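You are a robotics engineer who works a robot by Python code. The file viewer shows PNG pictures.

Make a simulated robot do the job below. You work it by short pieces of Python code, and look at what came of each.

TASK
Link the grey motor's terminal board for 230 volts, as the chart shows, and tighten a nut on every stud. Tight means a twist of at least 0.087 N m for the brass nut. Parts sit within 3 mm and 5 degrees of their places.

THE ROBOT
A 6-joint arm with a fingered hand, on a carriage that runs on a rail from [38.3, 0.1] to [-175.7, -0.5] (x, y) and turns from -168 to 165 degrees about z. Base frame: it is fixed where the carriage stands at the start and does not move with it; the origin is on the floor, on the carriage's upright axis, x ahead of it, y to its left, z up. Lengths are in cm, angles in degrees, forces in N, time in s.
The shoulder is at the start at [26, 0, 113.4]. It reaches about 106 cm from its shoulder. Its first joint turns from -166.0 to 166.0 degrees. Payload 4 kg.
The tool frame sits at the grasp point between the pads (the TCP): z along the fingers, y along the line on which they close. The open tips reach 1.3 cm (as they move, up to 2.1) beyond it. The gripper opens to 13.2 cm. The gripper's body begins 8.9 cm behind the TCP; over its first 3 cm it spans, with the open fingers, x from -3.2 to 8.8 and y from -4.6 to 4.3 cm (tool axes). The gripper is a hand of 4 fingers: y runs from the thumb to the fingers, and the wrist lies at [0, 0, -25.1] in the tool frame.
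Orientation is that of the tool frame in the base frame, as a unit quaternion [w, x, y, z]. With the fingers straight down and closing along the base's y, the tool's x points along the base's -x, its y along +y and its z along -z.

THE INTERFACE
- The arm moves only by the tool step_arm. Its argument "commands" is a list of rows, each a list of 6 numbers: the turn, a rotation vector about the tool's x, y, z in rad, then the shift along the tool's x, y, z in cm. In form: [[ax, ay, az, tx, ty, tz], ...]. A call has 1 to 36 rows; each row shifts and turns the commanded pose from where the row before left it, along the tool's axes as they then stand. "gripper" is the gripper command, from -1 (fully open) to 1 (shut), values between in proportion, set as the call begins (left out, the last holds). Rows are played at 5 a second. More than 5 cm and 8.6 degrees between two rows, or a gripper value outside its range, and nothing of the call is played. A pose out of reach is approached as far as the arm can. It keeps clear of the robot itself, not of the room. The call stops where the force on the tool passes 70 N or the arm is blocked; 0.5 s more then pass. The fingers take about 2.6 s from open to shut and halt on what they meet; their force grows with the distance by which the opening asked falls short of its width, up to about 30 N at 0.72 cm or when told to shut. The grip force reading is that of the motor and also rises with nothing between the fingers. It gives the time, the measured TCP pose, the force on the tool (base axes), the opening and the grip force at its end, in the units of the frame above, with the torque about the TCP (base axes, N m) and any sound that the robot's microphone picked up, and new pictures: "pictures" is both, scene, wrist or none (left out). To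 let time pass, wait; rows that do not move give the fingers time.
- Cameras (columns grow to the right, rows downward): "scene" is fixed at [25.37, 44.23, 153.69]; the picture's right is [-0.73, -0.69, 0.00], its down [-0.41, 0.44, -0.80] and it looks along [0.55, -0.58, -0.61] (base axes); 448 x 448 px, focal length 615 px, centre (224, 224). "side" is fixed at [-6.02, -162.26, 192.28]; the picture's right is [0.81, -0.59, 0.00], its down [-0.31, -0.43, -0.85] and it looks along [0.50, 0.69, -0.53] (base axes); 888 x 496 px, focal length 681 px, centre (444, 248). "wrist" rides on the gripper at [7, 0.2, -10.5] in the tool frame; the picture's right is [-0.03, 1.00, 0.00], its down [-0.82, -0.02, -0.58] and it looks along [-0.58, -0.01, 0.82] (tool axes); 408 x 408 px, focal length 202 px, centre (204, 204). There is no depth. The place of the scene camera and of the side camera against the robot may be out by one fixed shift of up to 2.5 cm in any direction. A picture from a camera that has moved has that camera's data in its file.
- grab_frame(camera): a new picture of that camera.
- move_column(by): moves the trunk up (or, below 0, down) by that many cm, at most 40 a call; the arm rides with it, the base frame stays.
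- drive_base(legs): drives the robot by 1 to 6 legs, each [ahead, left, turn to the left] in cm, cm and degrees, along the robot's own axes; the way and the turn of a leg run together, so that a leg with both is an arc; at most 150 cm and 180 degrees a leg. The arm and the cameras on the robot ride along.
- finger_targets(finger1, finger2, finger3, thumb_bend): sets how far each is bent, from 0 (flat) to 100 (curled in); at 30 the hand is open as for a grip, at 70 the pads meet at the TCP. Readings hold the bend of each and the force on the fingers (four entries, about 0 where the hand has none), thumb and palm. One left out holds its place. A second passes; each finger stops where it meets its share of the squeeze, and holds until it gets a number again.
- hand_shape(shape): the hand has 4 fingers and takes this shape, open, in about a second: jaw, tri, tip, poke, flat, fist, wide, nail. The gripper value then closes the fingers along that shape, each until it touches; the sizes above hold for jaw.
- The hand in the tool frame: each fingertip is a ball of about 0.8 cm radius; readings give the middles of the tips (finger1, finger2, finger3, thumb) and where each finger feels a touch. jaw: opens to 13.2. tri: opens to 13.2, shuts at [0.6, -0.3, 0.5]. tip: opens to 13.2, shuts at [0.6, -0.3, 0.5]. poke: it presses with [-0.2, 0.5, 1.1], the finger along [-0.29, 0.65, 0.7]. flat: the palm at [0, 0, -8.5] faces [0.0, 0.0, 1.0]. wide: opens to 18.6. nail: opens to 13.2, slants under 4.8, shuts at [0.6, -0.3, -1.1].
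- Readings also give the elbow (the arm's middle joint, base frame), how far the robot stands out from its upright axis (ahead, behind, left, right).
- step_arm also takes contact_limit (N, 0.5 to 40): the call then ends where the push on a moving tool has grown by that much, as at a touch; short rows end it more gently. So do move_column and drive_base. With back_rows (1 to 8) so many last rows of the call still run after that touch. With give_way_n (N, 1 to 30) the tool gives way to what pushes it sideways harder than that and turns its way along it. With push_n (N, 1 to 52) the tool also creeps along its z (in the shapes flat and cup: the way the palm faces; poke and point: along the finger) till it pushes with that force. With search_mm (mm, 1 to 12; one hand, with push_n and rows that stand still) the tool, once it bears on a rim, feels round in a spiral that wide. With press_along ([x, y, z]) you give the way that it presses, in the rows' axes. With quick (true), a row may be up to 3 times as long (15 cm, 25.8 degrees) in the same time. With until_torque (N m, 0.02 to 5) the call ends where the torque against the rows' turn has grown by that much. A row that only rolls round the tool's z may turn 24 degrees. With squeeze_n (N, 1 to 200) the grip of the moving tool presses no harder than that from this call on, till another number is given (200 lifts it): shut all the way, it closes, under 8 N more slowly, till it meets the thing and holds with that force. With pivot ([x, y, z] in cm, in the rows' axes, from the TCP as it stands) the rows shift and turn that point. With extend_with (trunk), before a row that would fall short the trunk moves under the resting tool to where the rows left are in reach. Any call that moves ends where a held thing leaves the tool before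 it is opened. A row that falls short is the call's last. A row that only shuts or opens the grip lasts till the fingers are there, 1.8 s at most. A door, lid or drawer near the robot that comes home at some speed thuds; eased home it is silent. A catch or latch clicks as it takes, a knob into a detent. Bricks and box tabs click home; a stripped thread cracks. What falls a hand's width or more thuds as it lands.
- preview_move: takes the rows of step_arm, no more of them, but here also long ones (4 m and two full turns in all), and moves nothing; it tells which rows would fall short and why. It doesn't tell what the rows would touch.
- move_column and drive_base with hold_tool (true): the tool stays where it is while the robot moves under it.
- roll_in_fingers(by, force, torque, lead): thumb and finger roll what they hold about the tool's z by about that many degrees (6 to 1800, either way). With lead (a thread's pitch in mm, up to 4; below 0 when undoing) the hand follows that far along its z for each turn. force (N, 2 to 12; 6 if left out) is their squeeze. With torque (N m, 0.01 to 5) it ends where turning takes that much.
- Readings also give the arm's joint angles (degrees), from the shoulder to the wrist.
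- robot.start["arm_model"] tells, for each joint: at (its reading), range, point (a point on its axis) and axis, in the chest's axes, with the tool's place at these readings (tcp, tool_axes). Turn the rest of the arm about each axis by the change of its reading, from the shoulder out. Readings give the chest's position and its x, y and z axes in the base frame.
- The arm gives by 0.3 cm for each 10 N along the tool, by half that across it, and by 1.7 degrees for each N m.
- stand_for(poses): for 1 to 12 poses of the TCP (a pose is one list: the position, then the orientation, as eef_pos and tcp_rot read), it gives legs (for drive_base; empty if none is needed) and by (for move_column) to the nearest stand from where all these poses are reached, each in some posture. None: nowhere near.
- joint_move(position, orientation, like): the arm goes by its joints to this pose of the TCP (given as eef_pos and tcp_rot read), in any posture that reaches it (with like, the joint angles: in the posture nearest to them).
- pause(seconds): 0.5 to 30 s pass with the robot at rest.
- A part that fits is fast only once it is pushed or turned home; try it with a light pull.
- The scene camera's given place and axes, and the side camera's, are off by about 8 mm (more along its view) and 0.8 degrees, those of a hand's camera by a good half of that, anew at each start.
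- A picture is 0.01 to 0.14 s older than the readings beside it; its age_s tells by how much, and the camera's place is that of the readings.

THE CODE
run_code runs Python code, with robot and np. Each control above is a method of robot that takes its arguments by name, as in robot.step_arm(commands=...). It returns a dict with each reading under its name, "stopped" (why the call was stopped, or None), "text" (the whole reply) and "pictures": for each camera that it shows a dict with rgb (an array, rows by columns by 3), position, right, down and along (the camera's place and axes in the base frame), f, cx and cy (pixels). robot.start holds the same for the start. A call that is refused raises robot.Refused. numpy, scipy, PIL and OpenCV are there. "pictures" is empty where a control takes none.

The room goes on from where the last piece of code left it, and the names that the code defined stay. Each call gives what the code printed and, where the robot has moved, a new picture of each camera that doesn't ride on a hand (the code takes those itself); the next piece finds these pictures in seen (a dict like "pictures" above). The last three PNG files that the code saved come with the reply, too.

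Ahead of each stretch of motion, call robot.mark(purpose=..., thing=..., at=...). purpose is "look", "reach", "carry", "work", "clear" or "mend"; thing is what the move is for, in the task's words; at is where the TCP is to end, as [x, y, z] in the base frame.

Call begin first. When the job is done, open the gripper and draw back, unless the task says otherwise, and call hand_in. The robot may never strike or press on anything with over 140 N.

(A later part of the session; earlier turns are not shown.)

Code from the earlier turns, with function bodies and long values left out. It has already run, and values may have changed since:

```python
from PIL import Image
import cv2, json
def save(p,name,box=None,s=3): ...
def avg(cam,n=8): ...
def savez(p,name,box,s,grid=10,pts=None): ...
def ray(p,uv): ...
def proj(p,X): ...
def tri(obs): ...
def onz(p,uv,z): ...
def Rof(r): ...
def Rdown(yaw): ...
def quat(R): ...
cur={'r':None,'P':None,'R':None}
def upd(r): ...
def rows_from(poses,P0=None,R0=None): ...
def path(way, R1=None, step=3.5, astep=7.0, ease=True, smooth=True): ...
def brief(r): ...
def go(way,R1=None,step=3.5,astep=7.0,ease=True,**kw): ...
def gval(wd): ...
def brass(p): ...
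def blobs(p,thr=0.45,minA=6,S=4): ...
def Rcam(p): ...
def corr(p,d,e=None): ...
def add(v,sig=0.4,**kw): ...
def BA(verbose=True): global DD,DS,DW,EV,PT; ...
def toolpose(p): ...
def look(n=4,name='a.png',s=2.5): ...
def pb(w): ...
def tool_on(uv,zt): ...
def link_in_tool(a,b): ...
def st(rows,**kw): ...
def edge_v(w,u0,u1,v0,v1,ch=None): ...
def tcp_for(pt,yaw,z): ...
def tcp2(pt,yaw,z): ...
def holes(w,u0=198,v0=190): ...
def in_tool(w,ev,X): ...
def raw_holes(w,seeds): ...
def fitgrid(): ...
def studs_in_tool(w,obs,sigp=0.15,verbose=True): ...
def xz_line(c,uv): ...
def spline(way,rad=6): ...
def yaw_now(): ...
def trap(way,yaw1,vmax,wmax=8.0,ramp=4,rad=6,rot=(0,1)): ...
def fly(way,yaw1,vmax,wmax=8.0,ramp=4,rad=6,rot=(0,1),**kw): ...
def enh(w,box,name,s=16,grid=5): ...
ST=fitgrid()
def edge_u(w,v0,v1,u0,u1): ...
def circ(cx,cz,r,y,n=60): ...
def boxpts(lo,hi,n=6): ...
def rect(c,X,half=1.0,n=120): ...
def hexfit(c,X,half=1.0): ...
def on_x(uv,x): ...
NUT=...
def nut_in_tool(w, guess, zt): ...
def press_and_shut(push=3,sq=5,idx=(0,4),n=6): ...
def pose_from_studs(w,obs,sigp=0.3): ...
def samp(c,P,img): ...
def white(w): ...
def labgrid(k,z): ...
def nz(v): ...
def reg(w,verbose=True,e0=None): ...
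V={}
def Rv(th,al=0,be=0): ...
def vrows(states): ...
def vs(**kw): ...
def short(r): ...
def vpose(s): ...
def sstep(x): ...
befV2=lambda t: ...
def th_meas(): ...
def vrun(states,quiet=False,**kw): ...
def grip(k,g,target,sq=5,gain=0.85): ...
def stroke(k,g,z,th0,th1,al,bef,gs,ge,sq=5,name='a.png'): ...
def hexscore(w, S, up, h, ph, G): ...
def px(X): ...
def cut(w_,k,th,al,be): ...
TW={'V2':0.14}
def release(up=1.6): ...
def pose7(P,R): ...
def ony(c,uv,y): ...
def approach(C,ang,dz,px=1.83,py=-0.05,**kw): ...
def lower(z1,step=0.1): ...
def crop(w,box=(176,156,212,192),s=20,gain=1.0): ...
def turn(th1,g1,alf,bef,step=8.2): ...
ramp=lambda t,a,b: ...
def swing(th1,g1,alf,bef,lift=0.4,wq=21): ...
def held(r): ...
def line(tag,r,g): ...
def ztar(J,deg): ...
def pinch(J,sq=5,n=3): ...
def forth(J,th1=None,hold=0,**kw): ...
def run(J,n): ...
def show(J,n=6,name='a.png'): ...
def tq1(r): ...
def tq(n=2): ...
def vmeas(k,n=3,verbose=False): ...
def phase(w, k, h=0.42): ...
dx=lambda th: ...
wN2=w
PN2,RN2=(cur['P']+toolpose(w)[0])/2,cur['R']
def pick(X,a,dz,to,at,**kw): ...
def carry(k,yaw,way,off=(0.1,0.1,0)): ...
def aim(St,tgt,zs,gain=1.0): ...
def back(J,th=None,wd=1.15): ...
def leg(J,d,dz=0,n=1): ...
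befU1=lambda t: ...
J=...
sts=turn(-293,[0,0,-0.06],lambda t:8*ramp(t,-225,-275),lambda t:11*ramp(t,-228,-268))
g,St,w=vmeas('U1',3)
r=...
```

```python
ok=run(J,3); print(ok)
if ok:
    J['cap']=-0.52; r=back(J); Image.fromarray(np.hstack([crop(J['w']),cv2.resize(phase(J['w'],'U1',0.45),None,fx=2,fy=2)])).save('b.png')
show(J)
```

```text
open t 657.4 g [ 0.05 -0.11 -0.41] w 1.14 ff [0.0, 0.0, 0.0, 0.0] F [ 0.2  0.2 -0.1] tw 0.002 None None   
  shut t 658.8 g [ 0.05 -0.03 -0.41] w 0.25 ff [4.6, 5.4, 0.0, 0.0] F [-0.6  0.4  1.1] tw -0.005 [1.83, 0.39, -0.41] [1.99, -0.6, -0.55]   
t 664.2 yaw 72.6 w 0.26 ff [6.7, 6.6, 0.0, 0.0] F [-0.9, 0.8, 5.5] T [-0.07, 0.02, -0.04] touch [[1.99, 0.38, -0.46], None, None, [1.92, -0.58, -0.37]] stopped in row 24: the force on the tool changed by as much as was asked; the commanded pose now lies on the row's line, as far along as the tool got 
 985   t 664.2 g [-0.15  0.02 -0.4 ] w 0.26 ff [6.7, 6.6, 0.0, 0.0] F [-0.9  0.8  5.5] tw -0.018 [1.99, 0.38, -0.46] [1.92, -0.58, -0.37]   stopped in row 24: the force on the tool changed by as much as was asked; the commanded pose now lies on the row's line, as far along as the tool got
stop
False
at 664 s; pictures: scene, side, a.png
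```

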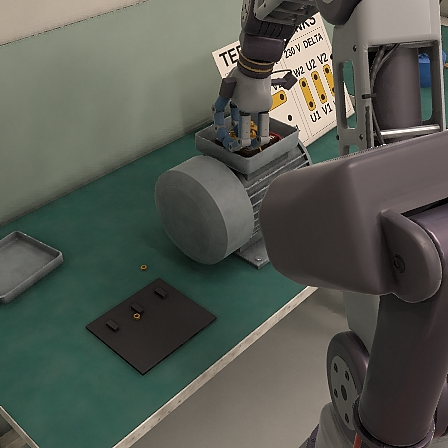

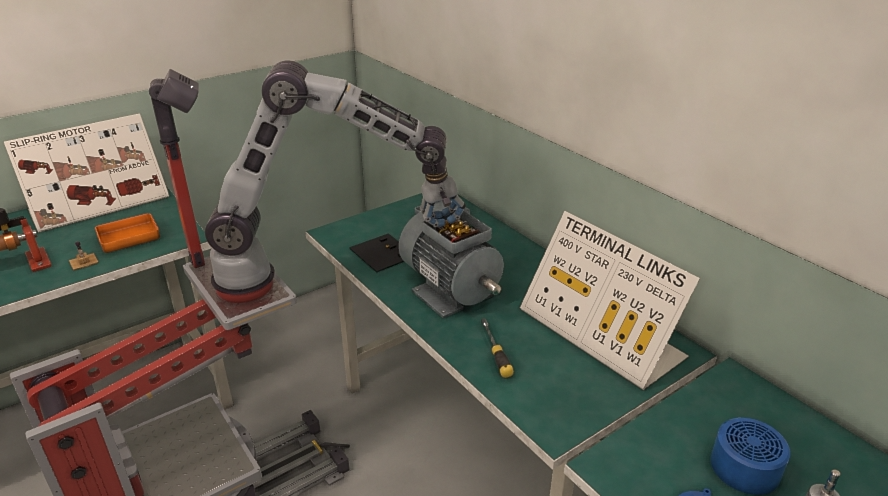

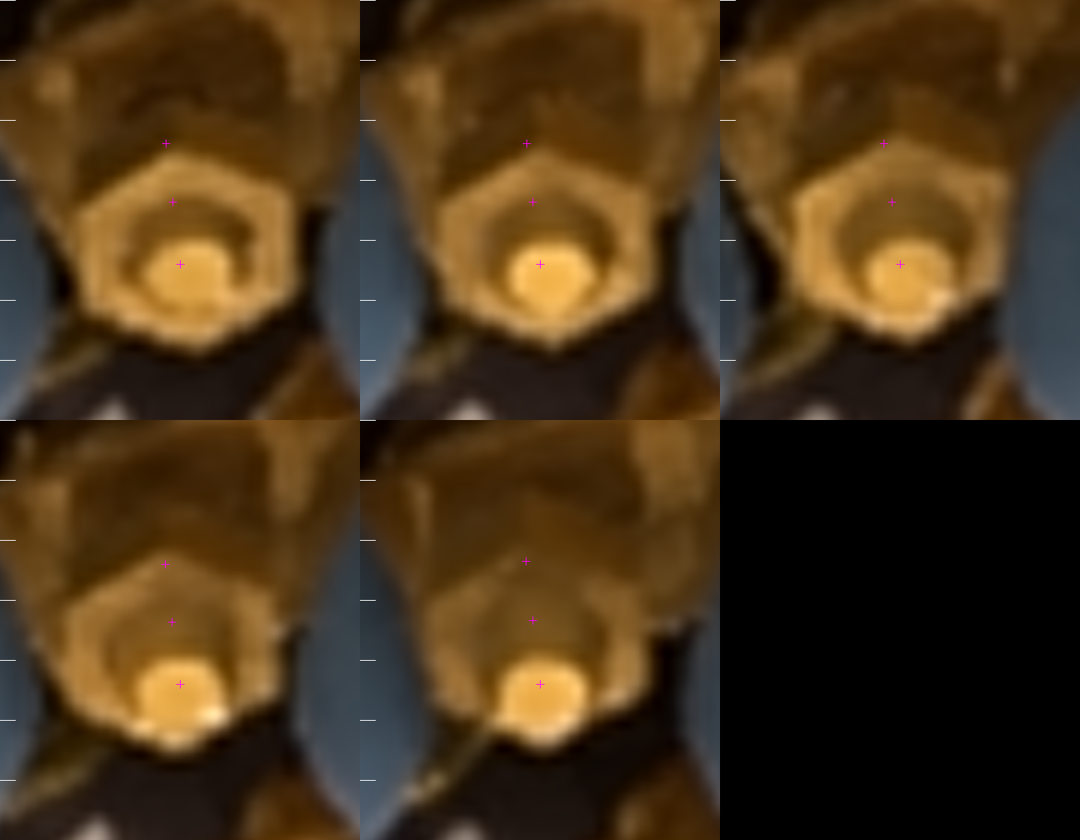

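```python
def forth(J,th1=None,hold=0,**kw):
    th1=J['th1'] if th1 is None else th1; th0=V['th']; f=(th1-th0)/(J['th1']-th0); z=ztar(J,J['deg']+abs(th1-th0))
    ge=V['g']+f*(J['oe']+[0,0,ztar(J,J['deg']+abs(J['th1']-th0))]-V['g'])
    sts=turn(th1,ge,J['al'],J['be']); r=vrun(sts+[sts[-1]]*hold,quiet=True,**({'contact_limit':12}|kw)); J['deg']+=abs(V['th']-th0)
    g,St,w=vmeas(J['k'],2); J['w1']=w
    if abs(th1-J['th1'])<1 and not r['stopped']:
        F=np.array(r['wrist_force']); err=g-[0,0,z]
        d=np.r_[-0.4*err[:2]+0.014*F[:2], -0.2*err[2]+0.02*(F[2]-2)]; J['oe']=J['oe']+np.clip(d,-.12,.12)
    line('%4d  '%J['deg'],r,g); return r
print(J['os'].round(2),J['oe'].round(2),V)
J['oe']=J['oe']+[-0.08,0,0.1]
ok=run(J,2); print(ok)
if ok:
    J['cap']=-0.52; r=back(J); Image.fromarray(np.hstack([crop(J['w']),cv2.resize(phase(J['w'],'U1',0.45),None,fx=2,fy=2)])).save('b.png')
show(J,3)
```

```text
[-0.02  0.01 -0.  ] [ 0.16 -0.14 -0.25] {'th': -288.1856632965799, 'al': 8.0, 'be': 11.0, 'g': array([ 0.153, -0.133, -0.658])}
  open t 668.5 g [-0.26  0.24 -0.28] w 1.18 ff [0.0, 0.0, 0.0, 0.0] F [ 0.9  0.2 -0.7] tw -0.015 None None   
  shut t 669.5 g [-0.06  0.06 -0.38] w 0.34 ff [1.7, 0.4, 0.1, 0.0] F [-0.2  0.4  1. ] tw -0.006 [1.68, 0.55, -0.41] [2.04, -0.62, -0.56]   
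no grip
False
at 669 s; pictures: scene, side, a.png
```

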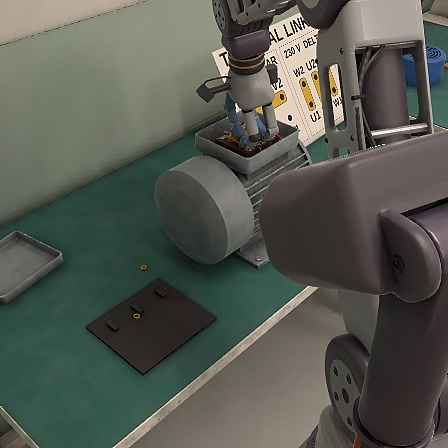

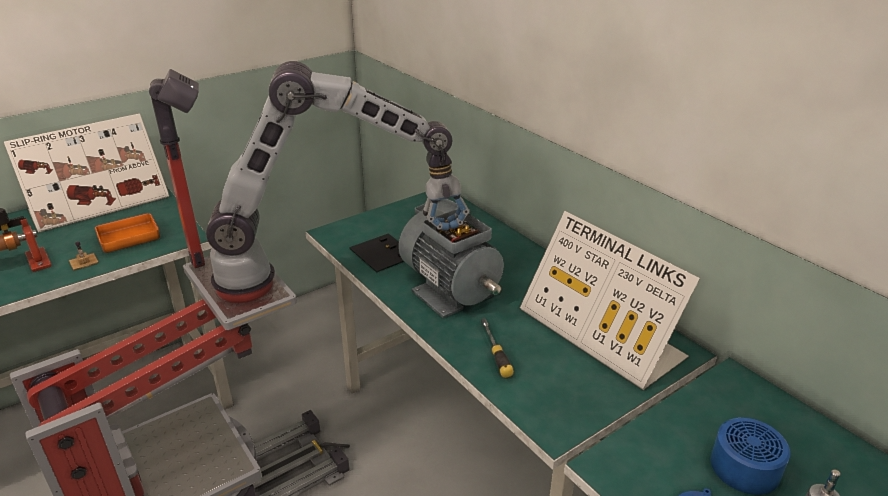

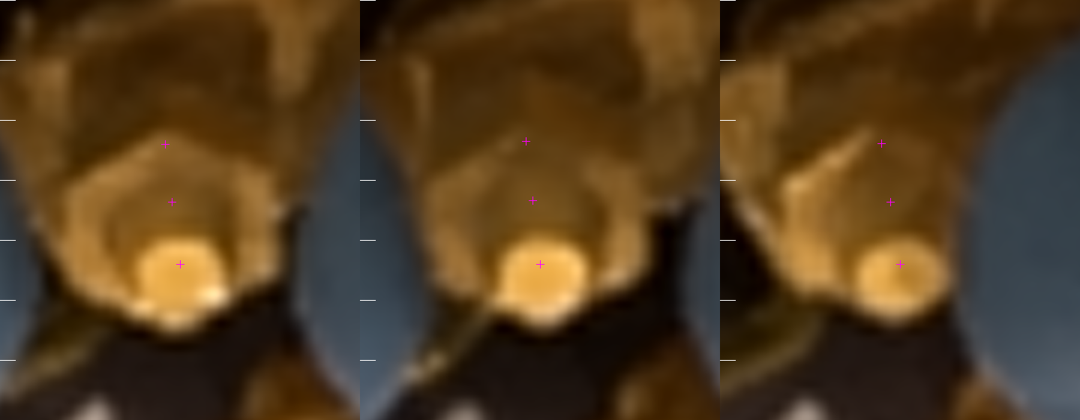

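```python
J['os']=np.array([0.2,-0.17,-0.13]); J['oe']=J['oe']+[0.24,-0.2,-0.14]
r=vrun([vs(),vs()],quiet=True); line('  shut',r,[0,0,0])
ok=held(r)
if ok:
    r=forth(J); ok=held(r) and not r['stopped'] and run(J,1)
print(ok)
if ok:
    J['cap']=-0.52; r=back(J); Image.fromarray(np.hstack([crop(J['w']),cv2.resize(phase(J['w'],'U1',0.45),None,fx=2,fy=2)])).save('b.png')
show(J,3)
```

```text
shut t 670.0 g [0 0 0] w 0.22 ff [5.4, 4.2, 0.1, 0.1] F [ 0.8 -0.6  1.1] tw 0.008 [1.68, 0.44, -0.39] [2.05, -0.47, -0.37]   
1165   t 675.3 g [-0.08  0.   -0.44] w 0.22 ff [8.8, 5.1, 0.0, 0.1] F [-5.4 -2.3  5.5] tw 0.009 [1.79, 0.51, -0.45] [2.04, -0.6, -0.39]   
  open t 679.8 g [-0.03  0.1  -0.58] w 1.12 ff [0.0, 0.0, 0.0, 0.1] F [ 0.6 -0.2  0.5] tw 0.012 None None   
  shut t 680.9 g [-0.03  0.02 -0.49] w 0.29 ff [5.7, 4.3, 0.1, 0.0] F [ 0.3 -0.3  1.2] tw 0.008 [1.77, 0.53, -0.44] [2.02, -0.5, -0.51]   
1345   t 686.2 g [-0.08 -0.04 -0.43] w 0.2 ff [7.0, 6.4, 0.0, 0.0] F [-1.6  0.2  3.7] tw 0.009 [1.55, 0.58, -0.29] [1.99, -0.49, -0.4]   
True
  open t 689.8 g [ 0.03 -0.15 -0.66] w 1.14 ff [0.1, 2.0, 0.0, 0.0] F [-0.8  0.8  1.6] tw -0.030 None [2.3, -1.05, -0.44]
at 690 s; pictures: scene, side, b.png, a.png
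```

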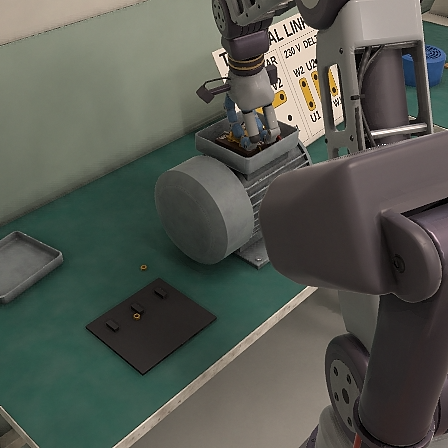

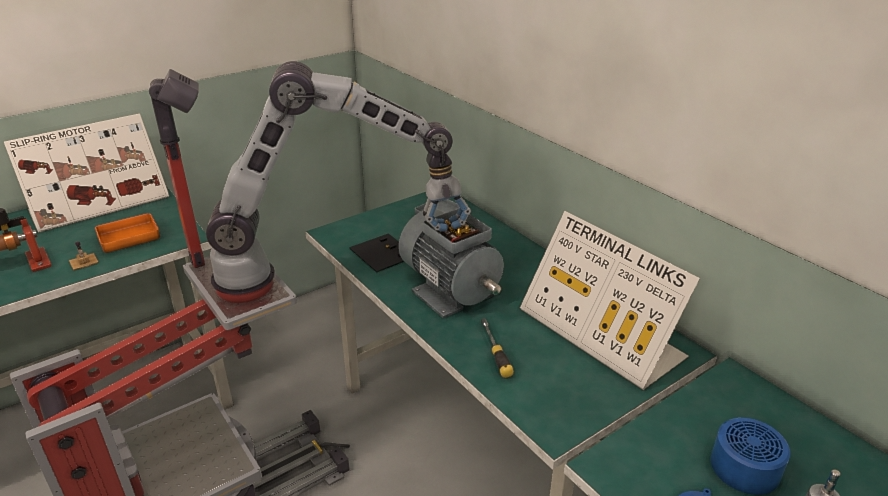

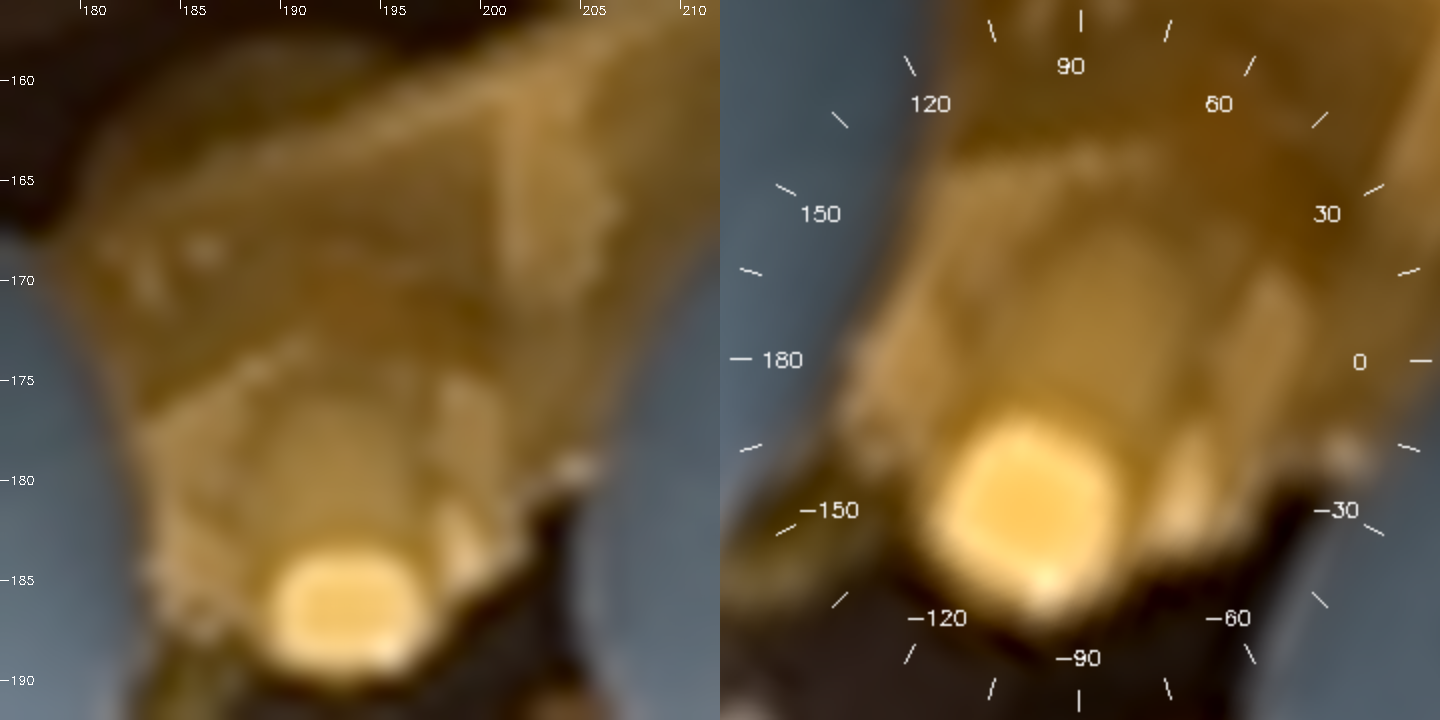

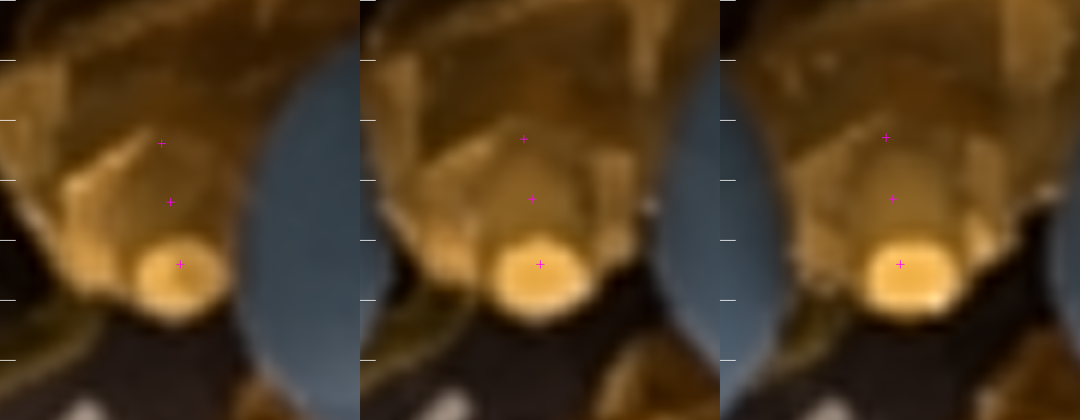

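```python
r=pinch(J,22,6)
r=forth(J,-200,hold=1,contact_limit=18); t=tq(1); print(t.round(3))
Image.fromarray(np.hstack([crop(J['w1']),cv2.resize(phase(J['w1'],'U1',0.45),None,fx=2,fy=2)])).save('b.png')
```

```text
shut t 691.4 g [ 0.03 -0.04 -0.54] w 0.14 ff [9.1, 9.3, 0.0, 0.0] F [-0.2  0.   1.1] tw 0.066 [1.72, 0.51, -0.41] [1.97, -0.46, -0.44]   
1432   t 694.4 g [ 0.02  0.12 -0.42] w 0.06 ff [22.9, 23.3, 0.1, 0.0] F [-0.4  0.2  5.3] tw 0.169 [1.65, 0.65, -0.23] [2.1, -0.5, -0.33]   
[0.127]
at 695 s; pictures: scene, side, b.png
```

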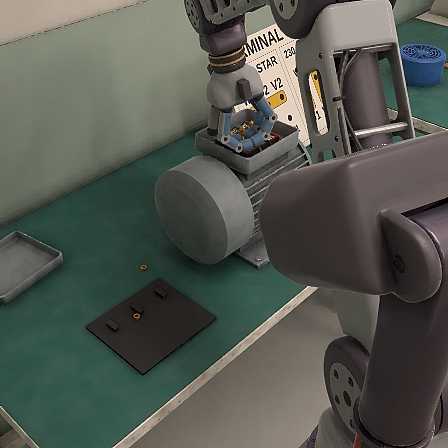

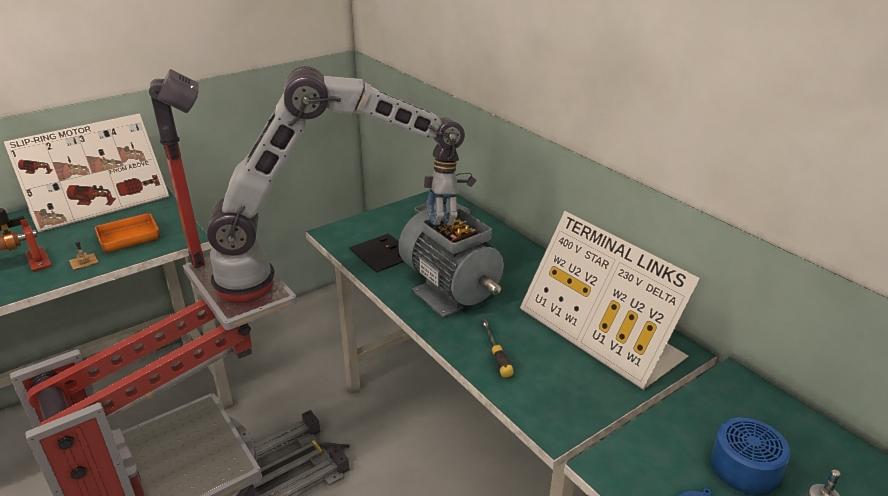

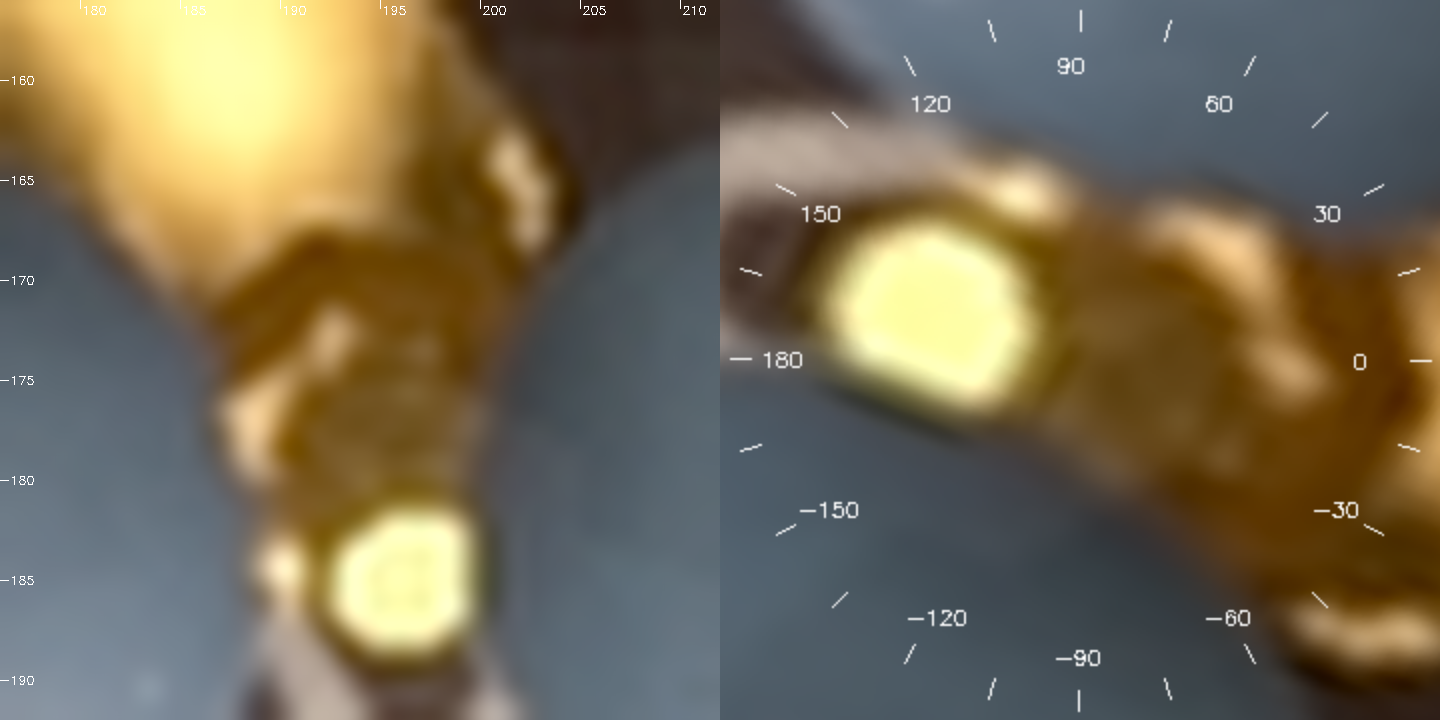

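```python
t=leg(J,15,0,n=1)
Image.fromarray(np.vstack(J['ph'][-1:])).resize((1440,720)).save('a.png')
```

```text
1447   t 696.1 g [ 0.05  0.01 -0.37] w 0.02 ff [23.2, 22.2, 0.0, 0.0] F [-0.3 -1.7  2.9] tw 0.101 [1.84, 0.47, -0.34] [1.96, -0.69, -0.34]   
    twists [0.101 0.095] 96.2
at 697 s; pictures: scene, side, a.png
```

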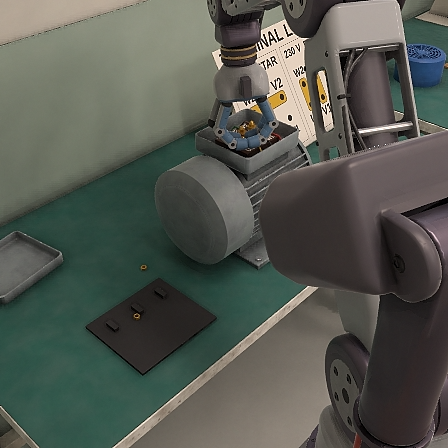

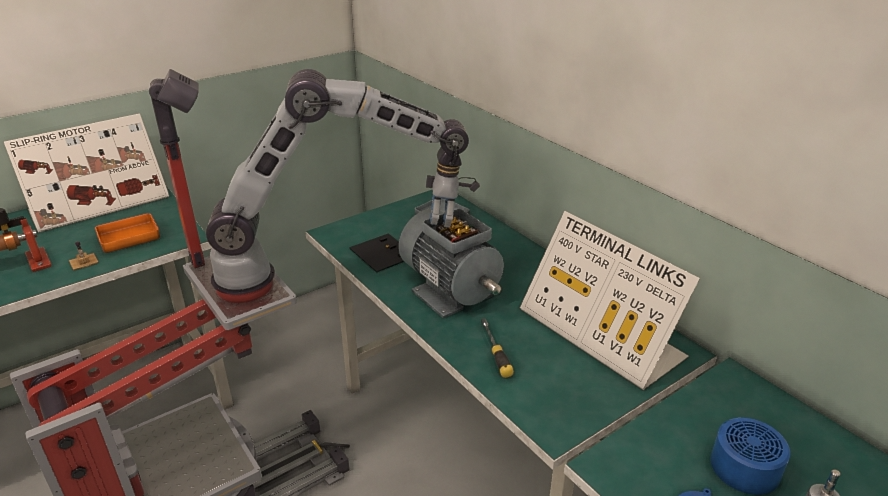

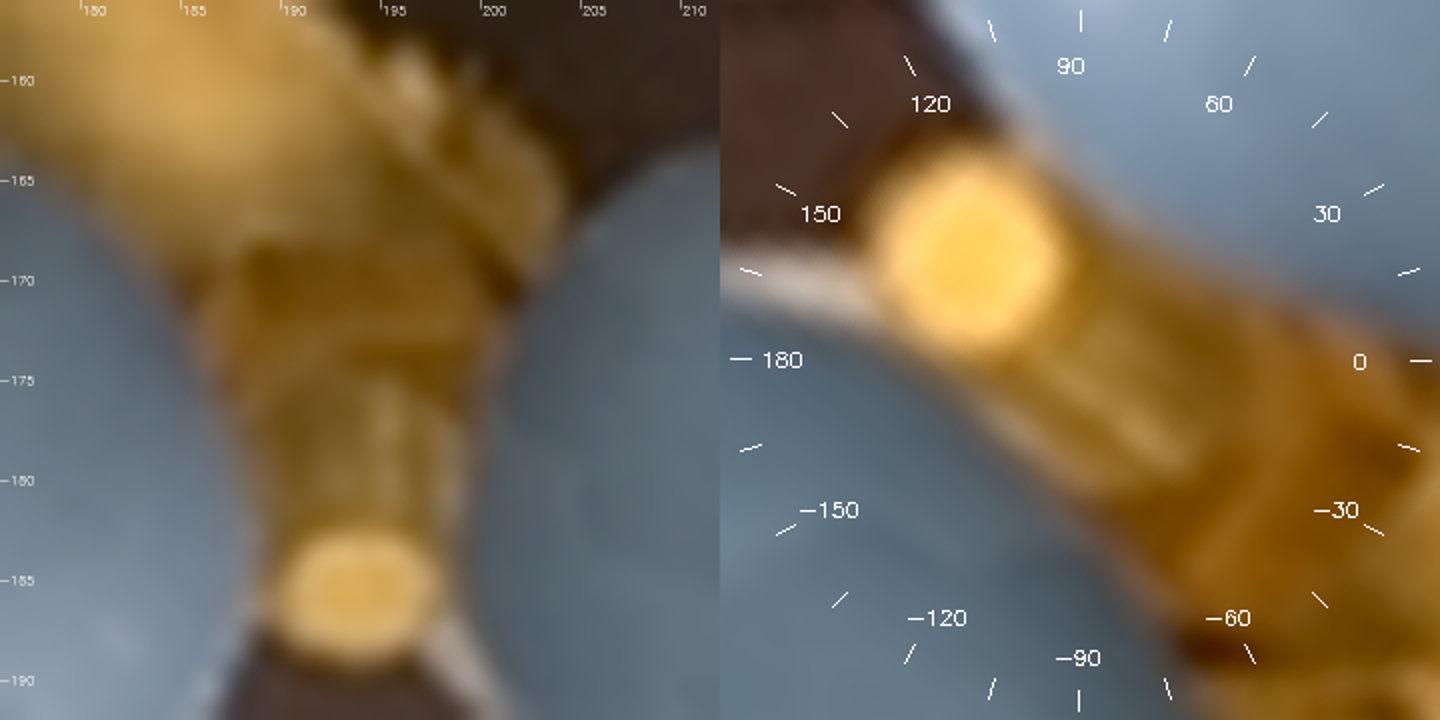

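```python
TW['U1']=0.15
savez(wN2,'a.png',(10,85,180,175),7,grid=10)
def wpt(uv,z): return (PN2+RN2.apply(tool_on(uv,PN2[2]-z)))
X3,a3,af,q,im=nut_in_tool(wN2,tool_on((131.5,144.5),PN2[2]-75.1)[:2],PN2[2]-75.1+0.05); print((PN2+RN2.apply(X3)).round(2),round(-176.4-a3,1)%60,af)
for nm,uvs in {'b2':[(136.5,101),(157.5,101),(140.5,147.5),(159,148)],'b1':[(24.5,95),(48,96),(43,143.5),(61,144)]}.items(): print(nm,[wpt(uv,75.45).round(2).tolist() for uv in uvs])
```

```text
[88.67 -0.56 75.06] 6.300000000000011 1.0463041496719458
b2 [[91.04, -1.32, 75.46], [91.08, -2.34, 75.45], [88.72, -1.19, 75.46], [88.73, -2.21, 75.45]]
b1 [[91.09, 4.0, 75.47], [91.09, 2.89, 75.46], [88.74, 4.1, 75.47], [88.75, 3.13, 75.46]]
at 697 s; pictures: a.png
```

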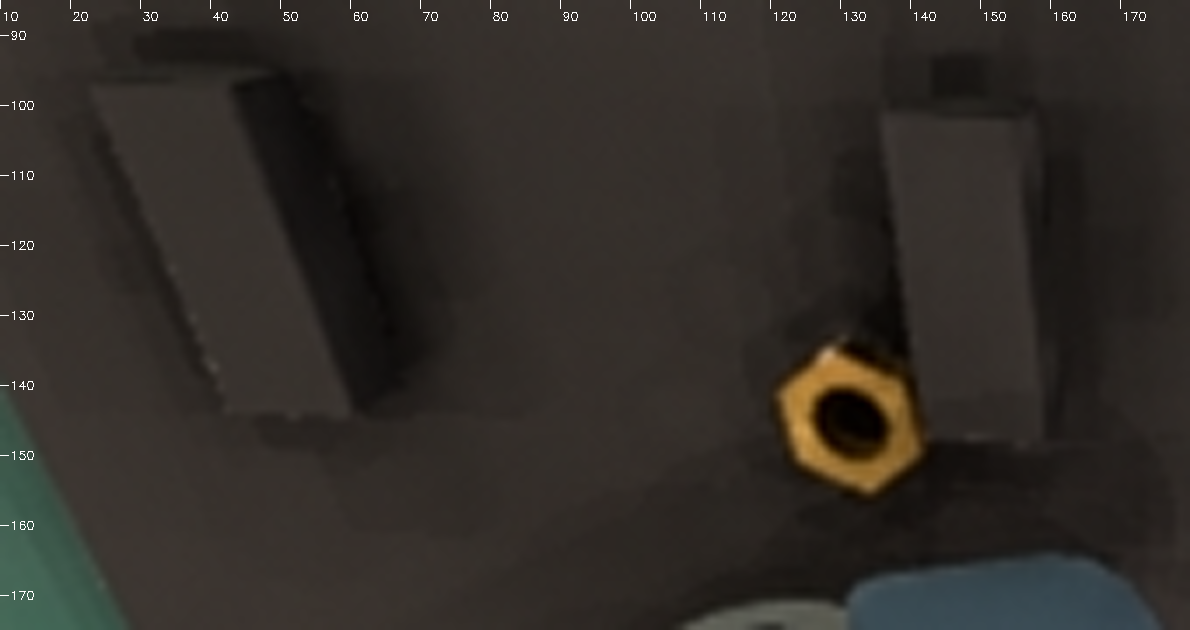

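```python
robot.mark(purpose='clear',thing='brass nut on stud U1',at=[89.3,-29.0,98.3])
r=release(); w=avg('wrist',5); savez(w,'b.png',(130,90,270,230),6,grid=10)
NUT['N3']=(88.67,-0.56,6.3)
T=tcp_for(NUT['N3'],-63,76.0)
robot.mark(purpose='reach',thing='brass nut',at=[float(v) for v in T])
P=cur['P']; way=[P+[0,0,3.5],[89.3,-10,101],[T[0],T[1]-0.3,86],T]
r=fly(way,-63,4.0,gripper=gval(1.5))
w=look(4,'a.png',2); savez(w,'c.png',(150,130,260,240),8,grid=10)
zt=(cur['P'][2]+toolpose(w)[0][2])/2-75.1+0.05
X,a,af,q,im=nut_in_tool(w,[1.8,0],zt); print(X.round(2),round(a,1),round(af,2),round(q,2),r['joint angles'])
```

```text
t 698.6 yaw 144.6 w 1.13 ff [0.0, 0.1, 0.1, 0.0] F [0.2, -0.3, -1.2] T [0.0, -0.03, 0.01] touch None  
rows 23
{'clock': 703.5, 'stopped': None, 'eef_pos': [89.59, -1.97, 76.19], 'wrist_force': [-0.7, -0.6, 0.2], 'wrist_torque': [0.01, -0.01, -0.01], 'grip_width': 1.45, 'finger_force': 0.0, 'finger forces': [0.1, 0.1, 0.1, 0.0, 0.0, 0.1], 'fingertips': [[1.85, 1.62, -1.1], [-1.8, 1.58, -1.06], [-1.78, -1.48, -1.05], [1.77, -1.58, -1.09]]} rot [ -0.22   0.14 -63.25]
   >> ["joints allow a turn about the tool's z of: [200.0, -140.0]"]
cam-derived TCP [89.542 -1.919 76.079] [ -0.09   0.01 -63.29]
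[ 1.53 -0.19  1.08] -9.3 1.1 0.16 [2.3, 32.7, 0.0, 118.0, -0.1, 29.5, -29.0]
at 704 s; pictures: scene, side, b.png, a.png, c.png
```

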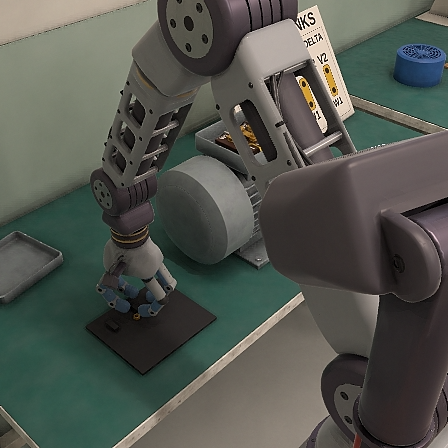

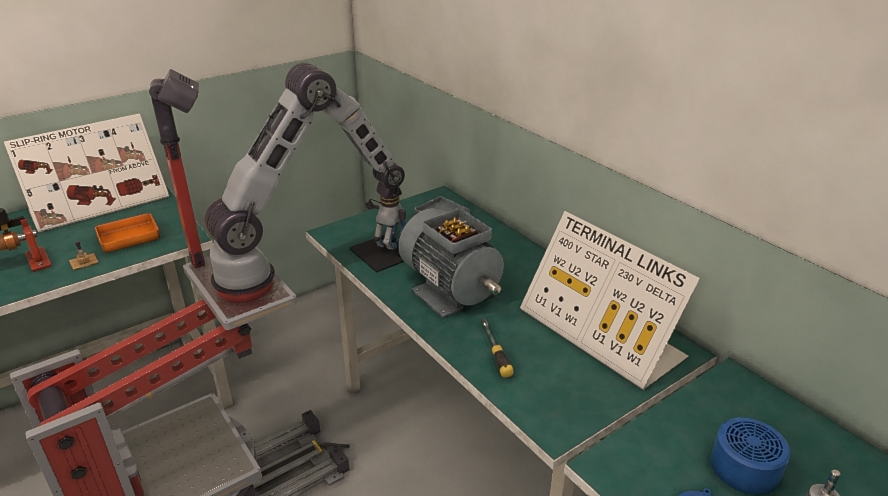

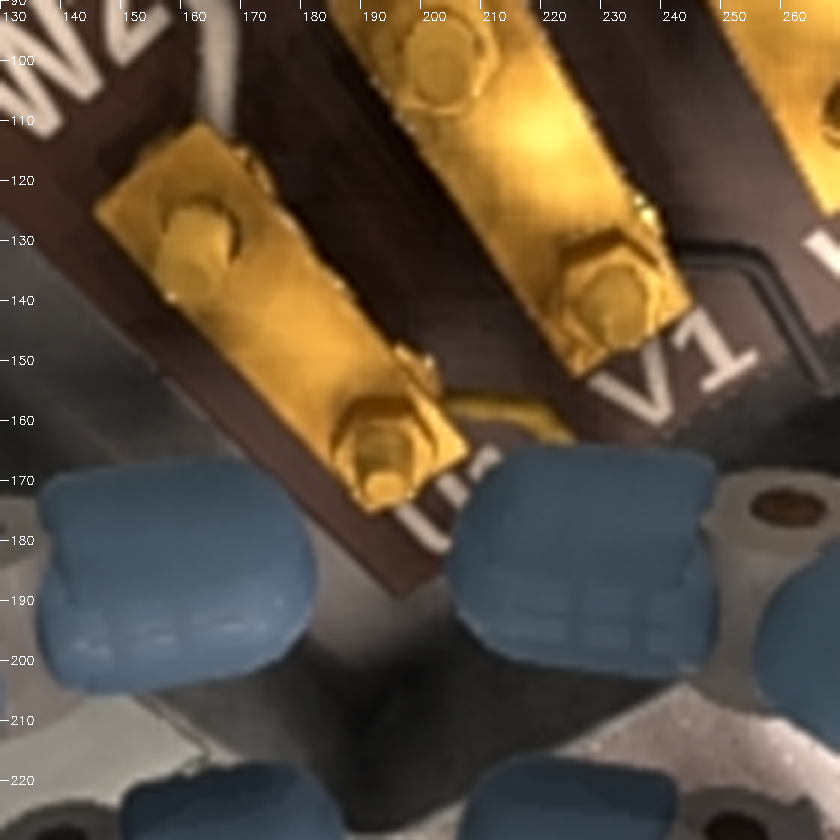

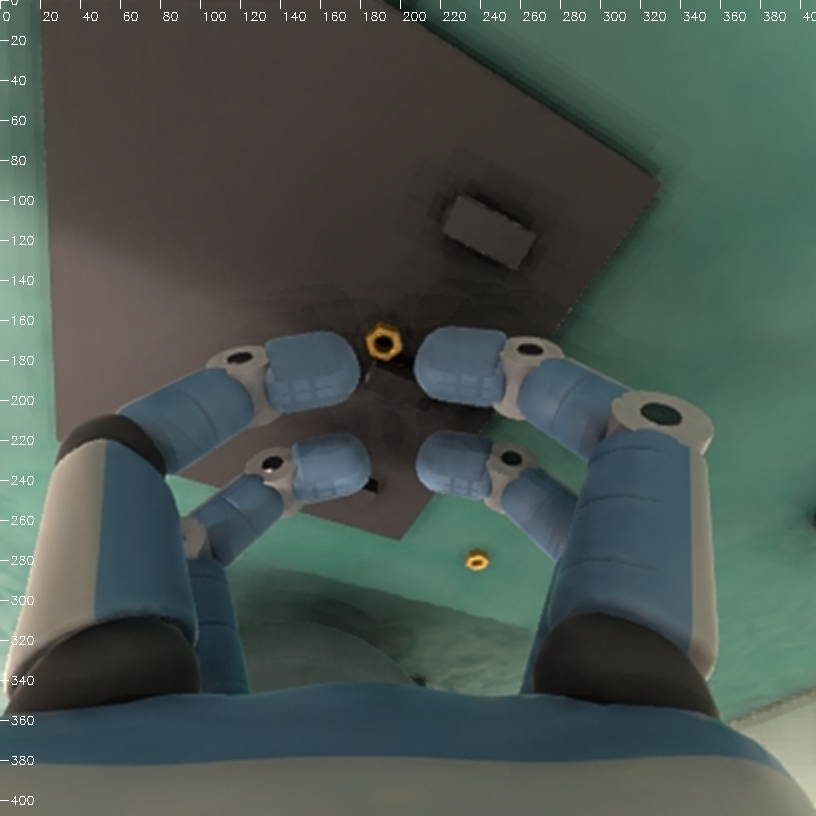

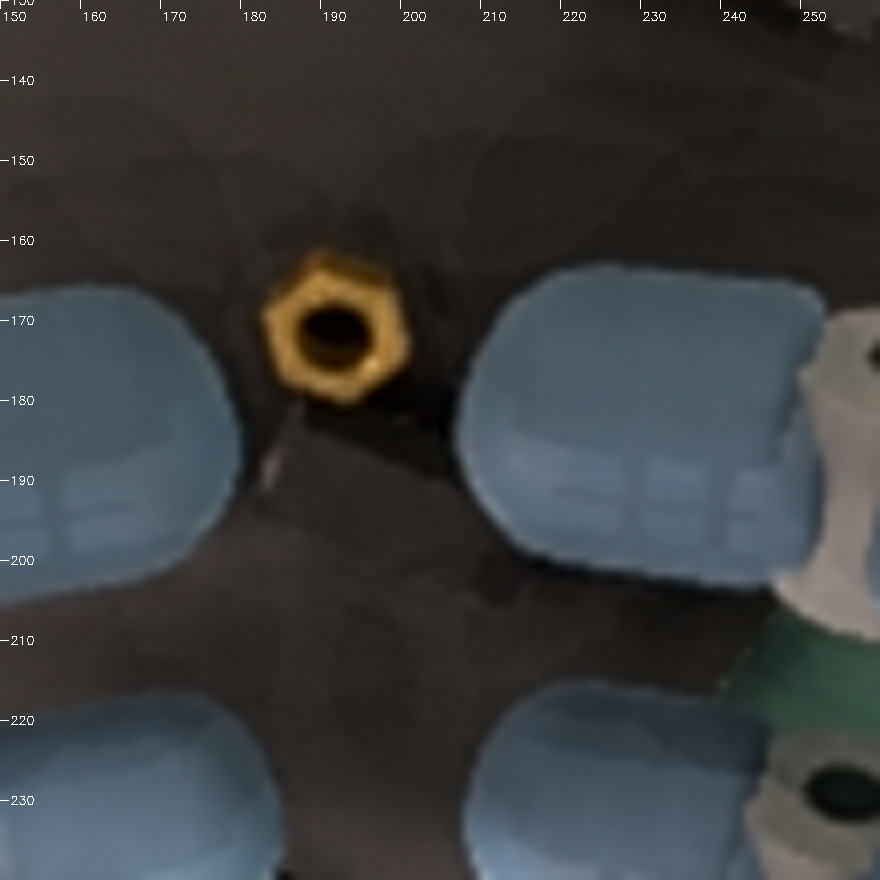

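```python
for uv in [(188,182),(182.5,194),(207,190.5)]: print((tool_on(uv,zt-0.4)-X).round(2))
wN3=w; PN3,RN3=(cur['P']+toolpose(w)[0])/2,cur['R']
WN=pick(X,-2,1.62,'W1',tcp_for(ST['W1'],-120,97.2),px=1.8)
```

```text
[-0.53 -0.26 -0.4 ]
[-1.43 -0.69 -0.4 ]
[-1.2   0.94 -0.4 ]
{'clock': 704.4, 'stopped': None, 'eef_pos': [89.65, -2.14, 74.53], 'wrist_force': [-0.1, 0.2, -0.7], 'wrist_torque': [0.03, 0.05, 0.03], 'grip_width': 1.45, 'finger_force': 0.1, 'finger forces': [0.1, 0.1, 0.1, 0.0, 0.0, 0.1], 'fingertips': [[1.85, 1.62, -1.1], [-1.8, 1.58, -1.06], [-1.78, -1.48, -1.05], [1.77, -1.58, -1.09]]} rot [ -0.16   0.04 -60.93]
   >> ["joints allow a turn about the tool's z of: [200.0, -140.0]"]
{'clock': 705.7, 'stopped': None, 'eef_pos': [89.73, -2.12, 74.31], 'wrist_force': [-0.6, 0.2, 3.1], 'wrist_torque': [-0.01, -0.03, 0.01], 'grip_width': 1.46, 'finger_force': 0.1, 'finger forces': [0.8, 0.8, 0.6, 0.0, 0.5, 0.0], 'fingertips': [[1.82, 1.51, -1.1], [-1.78, 1.5, -1.09], [-1.78, -1.48, -1.05], [1.77, -1.58, -1.09]]} rot [ -0.16   0.04 -60.93]
   >> ['mean force: [-0.1, 0.36, 1.69]', 'touch: [[1.82, 1.49, -0.27], [-1.83, 1.49, -0.32], [-1.77, -1.5, -0.35], [1.9, -1.47, -0.34]]', "joints allow a turn about the tool's z of: [200.0, -140.0]"]
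{'clock': 707.0, 'stopped': None, 'eef_pos': [89.66, -2.12, 74.31], 'wrist_force': [-0.5, -1.1, 2.3], 'wrist_torque': [0.04, 0.01, 0.04], 'grip_width': 0.4, 'finger_force': 5.3, 'finger forces': [4.7, 0.0, 0.0, 0.1, 5.2, 0.1], 'fingertips': [[1.8, 1.07, -1.15], [-1.82, 0.56, -1.2], [-1.84, -0.59, -1.19], [1.86, -1.11, -1.12]]} rot [ -0.12   0.2  -60.93]
   >> ['mean force: [0.03, -0.15, 2.81]', 'touch: [[1.7, 0.49, -0.67], -, -, [1.9, -0.48, -0.8]]', "joints allow a turn about the tool's z of: [200.0, -140.0]"]
{'clock': 708.2, 'stopped': None, 'eef_pos': [89.51, -1.98, 76.89], 'wrist_force': [0.6, 0.4, -0.2], 'wrist_torque': [0.03, -0.03, 0.04], 'grip_width': 0.32, 'finger_force': 4.4, 'finger forces': [3.2, 0.1, 0.1, 0.0, 3.4, 0.0], 'fingertips': [[1.82, 1.02, -1.21], [-1.82, 0.56, -1.2], [-1.84, -0.59, -1.19], [1.88, -1.02, -1.13]]} rot [ -0.1   -0.06 -61.08]
   >> ['touch: [[1.81, 0.51, -0.41], -, -, [1.8, -0.55, -0.36]]', "joints allow a turn about the tool's z of: [200.0, -140.0]"]
at 708 s; pictures: scene, side, a.png
```

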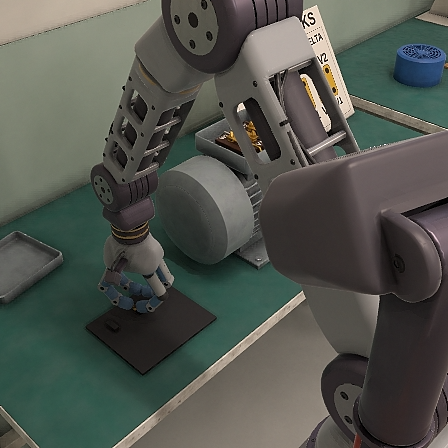

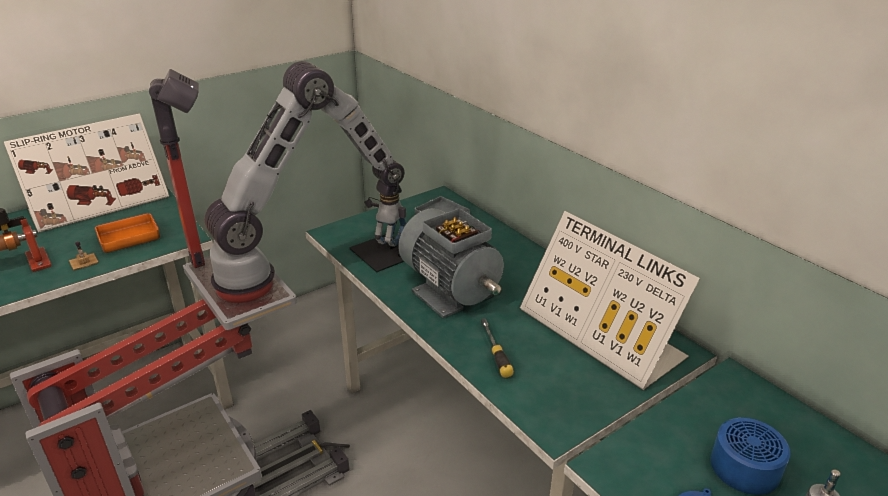

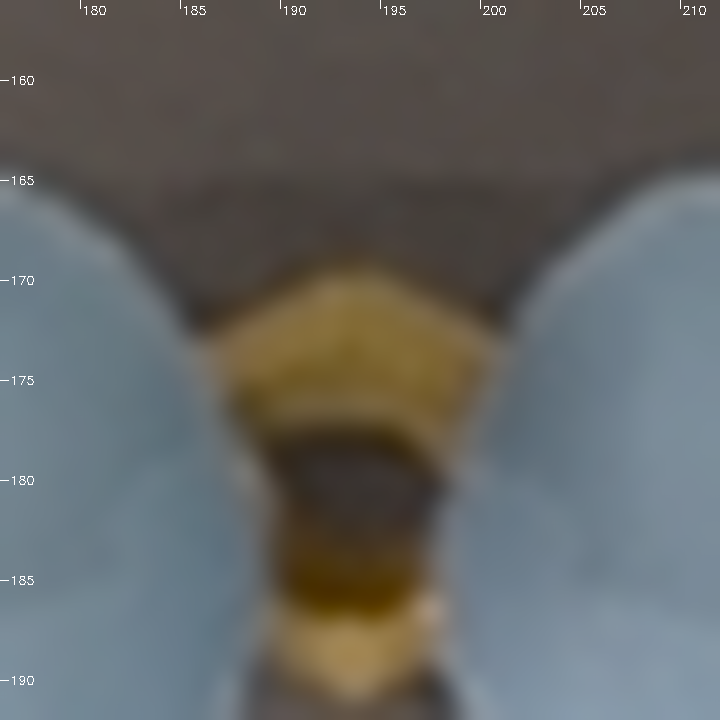

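```python
g,St,w=carry('W1',-120,[[89.5,-5,97],[89.8,-20,102]],off=(0.05,0.05,0)); print(px(St)+0.5)
```

```text
rows 38
{'clock': 716.6, 'stopped': None, 'eef_pos': [90.14, -37.29, 98.63], 'wrist_force': [-0.2, 0.3, -1.1], 'wrist_torque': [0.04, 0.02, 0.02], 'grip_width': 0.24, 'finger_force': 5.2, 'finger forces': [3.9, 0.0, 0.1, 0.0, 4.0, 0.0], 'fingertips': [[1.84, 1.1, -1.06], [-1.82, 0.56, -1.2], [-1.84, -0.59, -1.19], [1.88, -1.02, -1.13]]} rot [   0.02    0.26 -119.9 ]
   >> ['touch: [[1.82, 0.51, -0.44], -, -, [1.81, -0.51, -0.47]]', "joints allow a turn about the tool's z of: [180.0, -160.0]"]
reg e [-0.04  -0.031  0.18   0.023  0.008 -0.277] {'U1': 0.98, 'V1': 0.98, 'W1': 0.7, 'W2': 0.0, 'U2': 0.99, 'V2': 0.69} used ['U1', 'V1', 'U2']
g [ 0.08 -0.21  1.98] stud in tool [ 1.89 -0.2   1.61]
[[192.251 163.515]]
at 717 s; pictures: scene, side, a.png
```

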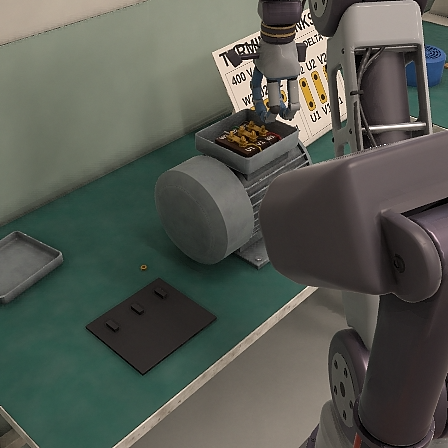

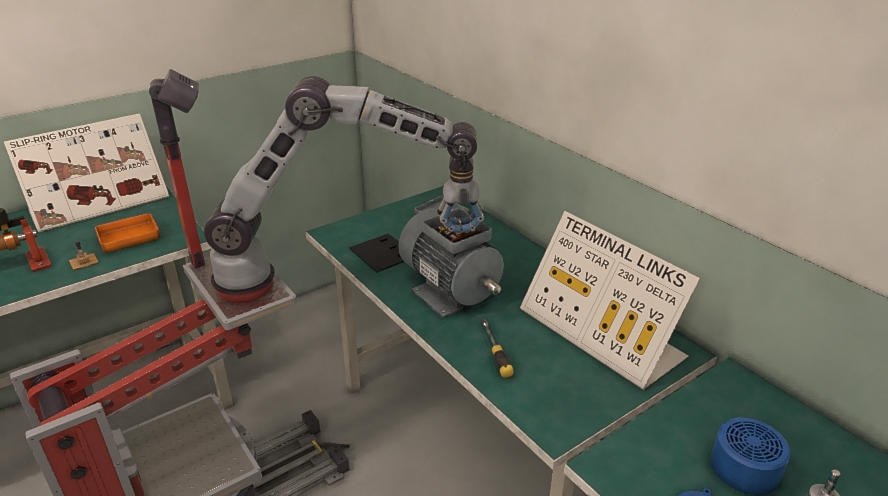

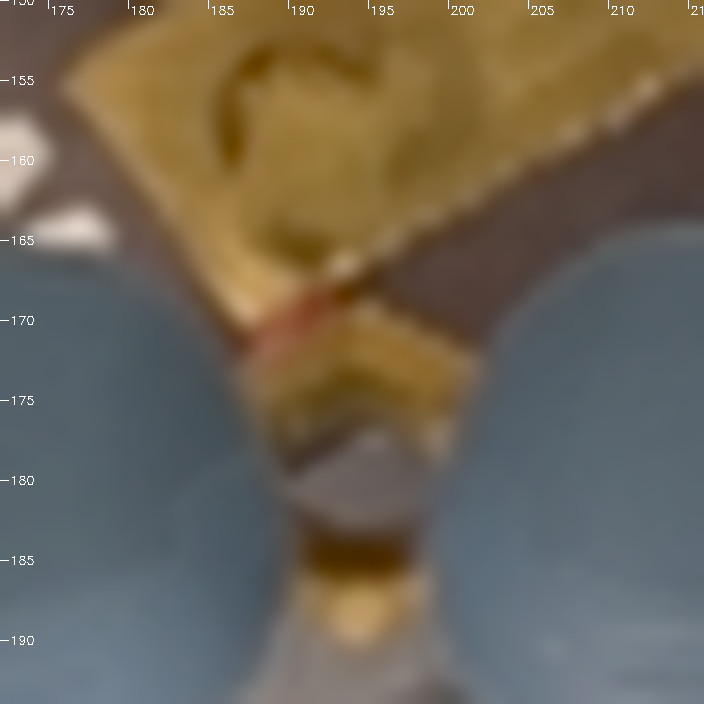

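```python
V['g']=g.copy()
r=vrun(aim(St,(1.64,0.01),[1.6,1.25,1.0,0.85],gain=0.9))
g,St,w=vmeas('W1',4,True); print('g',g.round(2),'stud in tool',St.round(2),px(St)+0.5)
Image.fromarray(crop(w,(172,150,216,194),16)).save('a.png')
```

```text
t 717.6 yaw -119.9 w 0.24 ff [3.9, 3.9, 0.1, 0.0] F [0.3, -0.9, 0.8] T [0.01, 0.03, 0.0] touch [[1.82, 0.52, -0.37], None, None, [1.76, -0.54, -0.38]]  
reg e [ 0.038 -0.028  0.204  0.03   0.003 -0.243] {'U1': 0.98, 'V1': 0.96, 'W1': 0.42, 'W2': 0.0, 'U2': 0.99, 'V2': 0.68} used ['U1', 'V1', 'U2']
g [-0.02  0.09  0.95] stud in tool [1.68 0.03 0.58] [[195.404 173.473]]
at 718 s; pictures: scene, side, a.png
```

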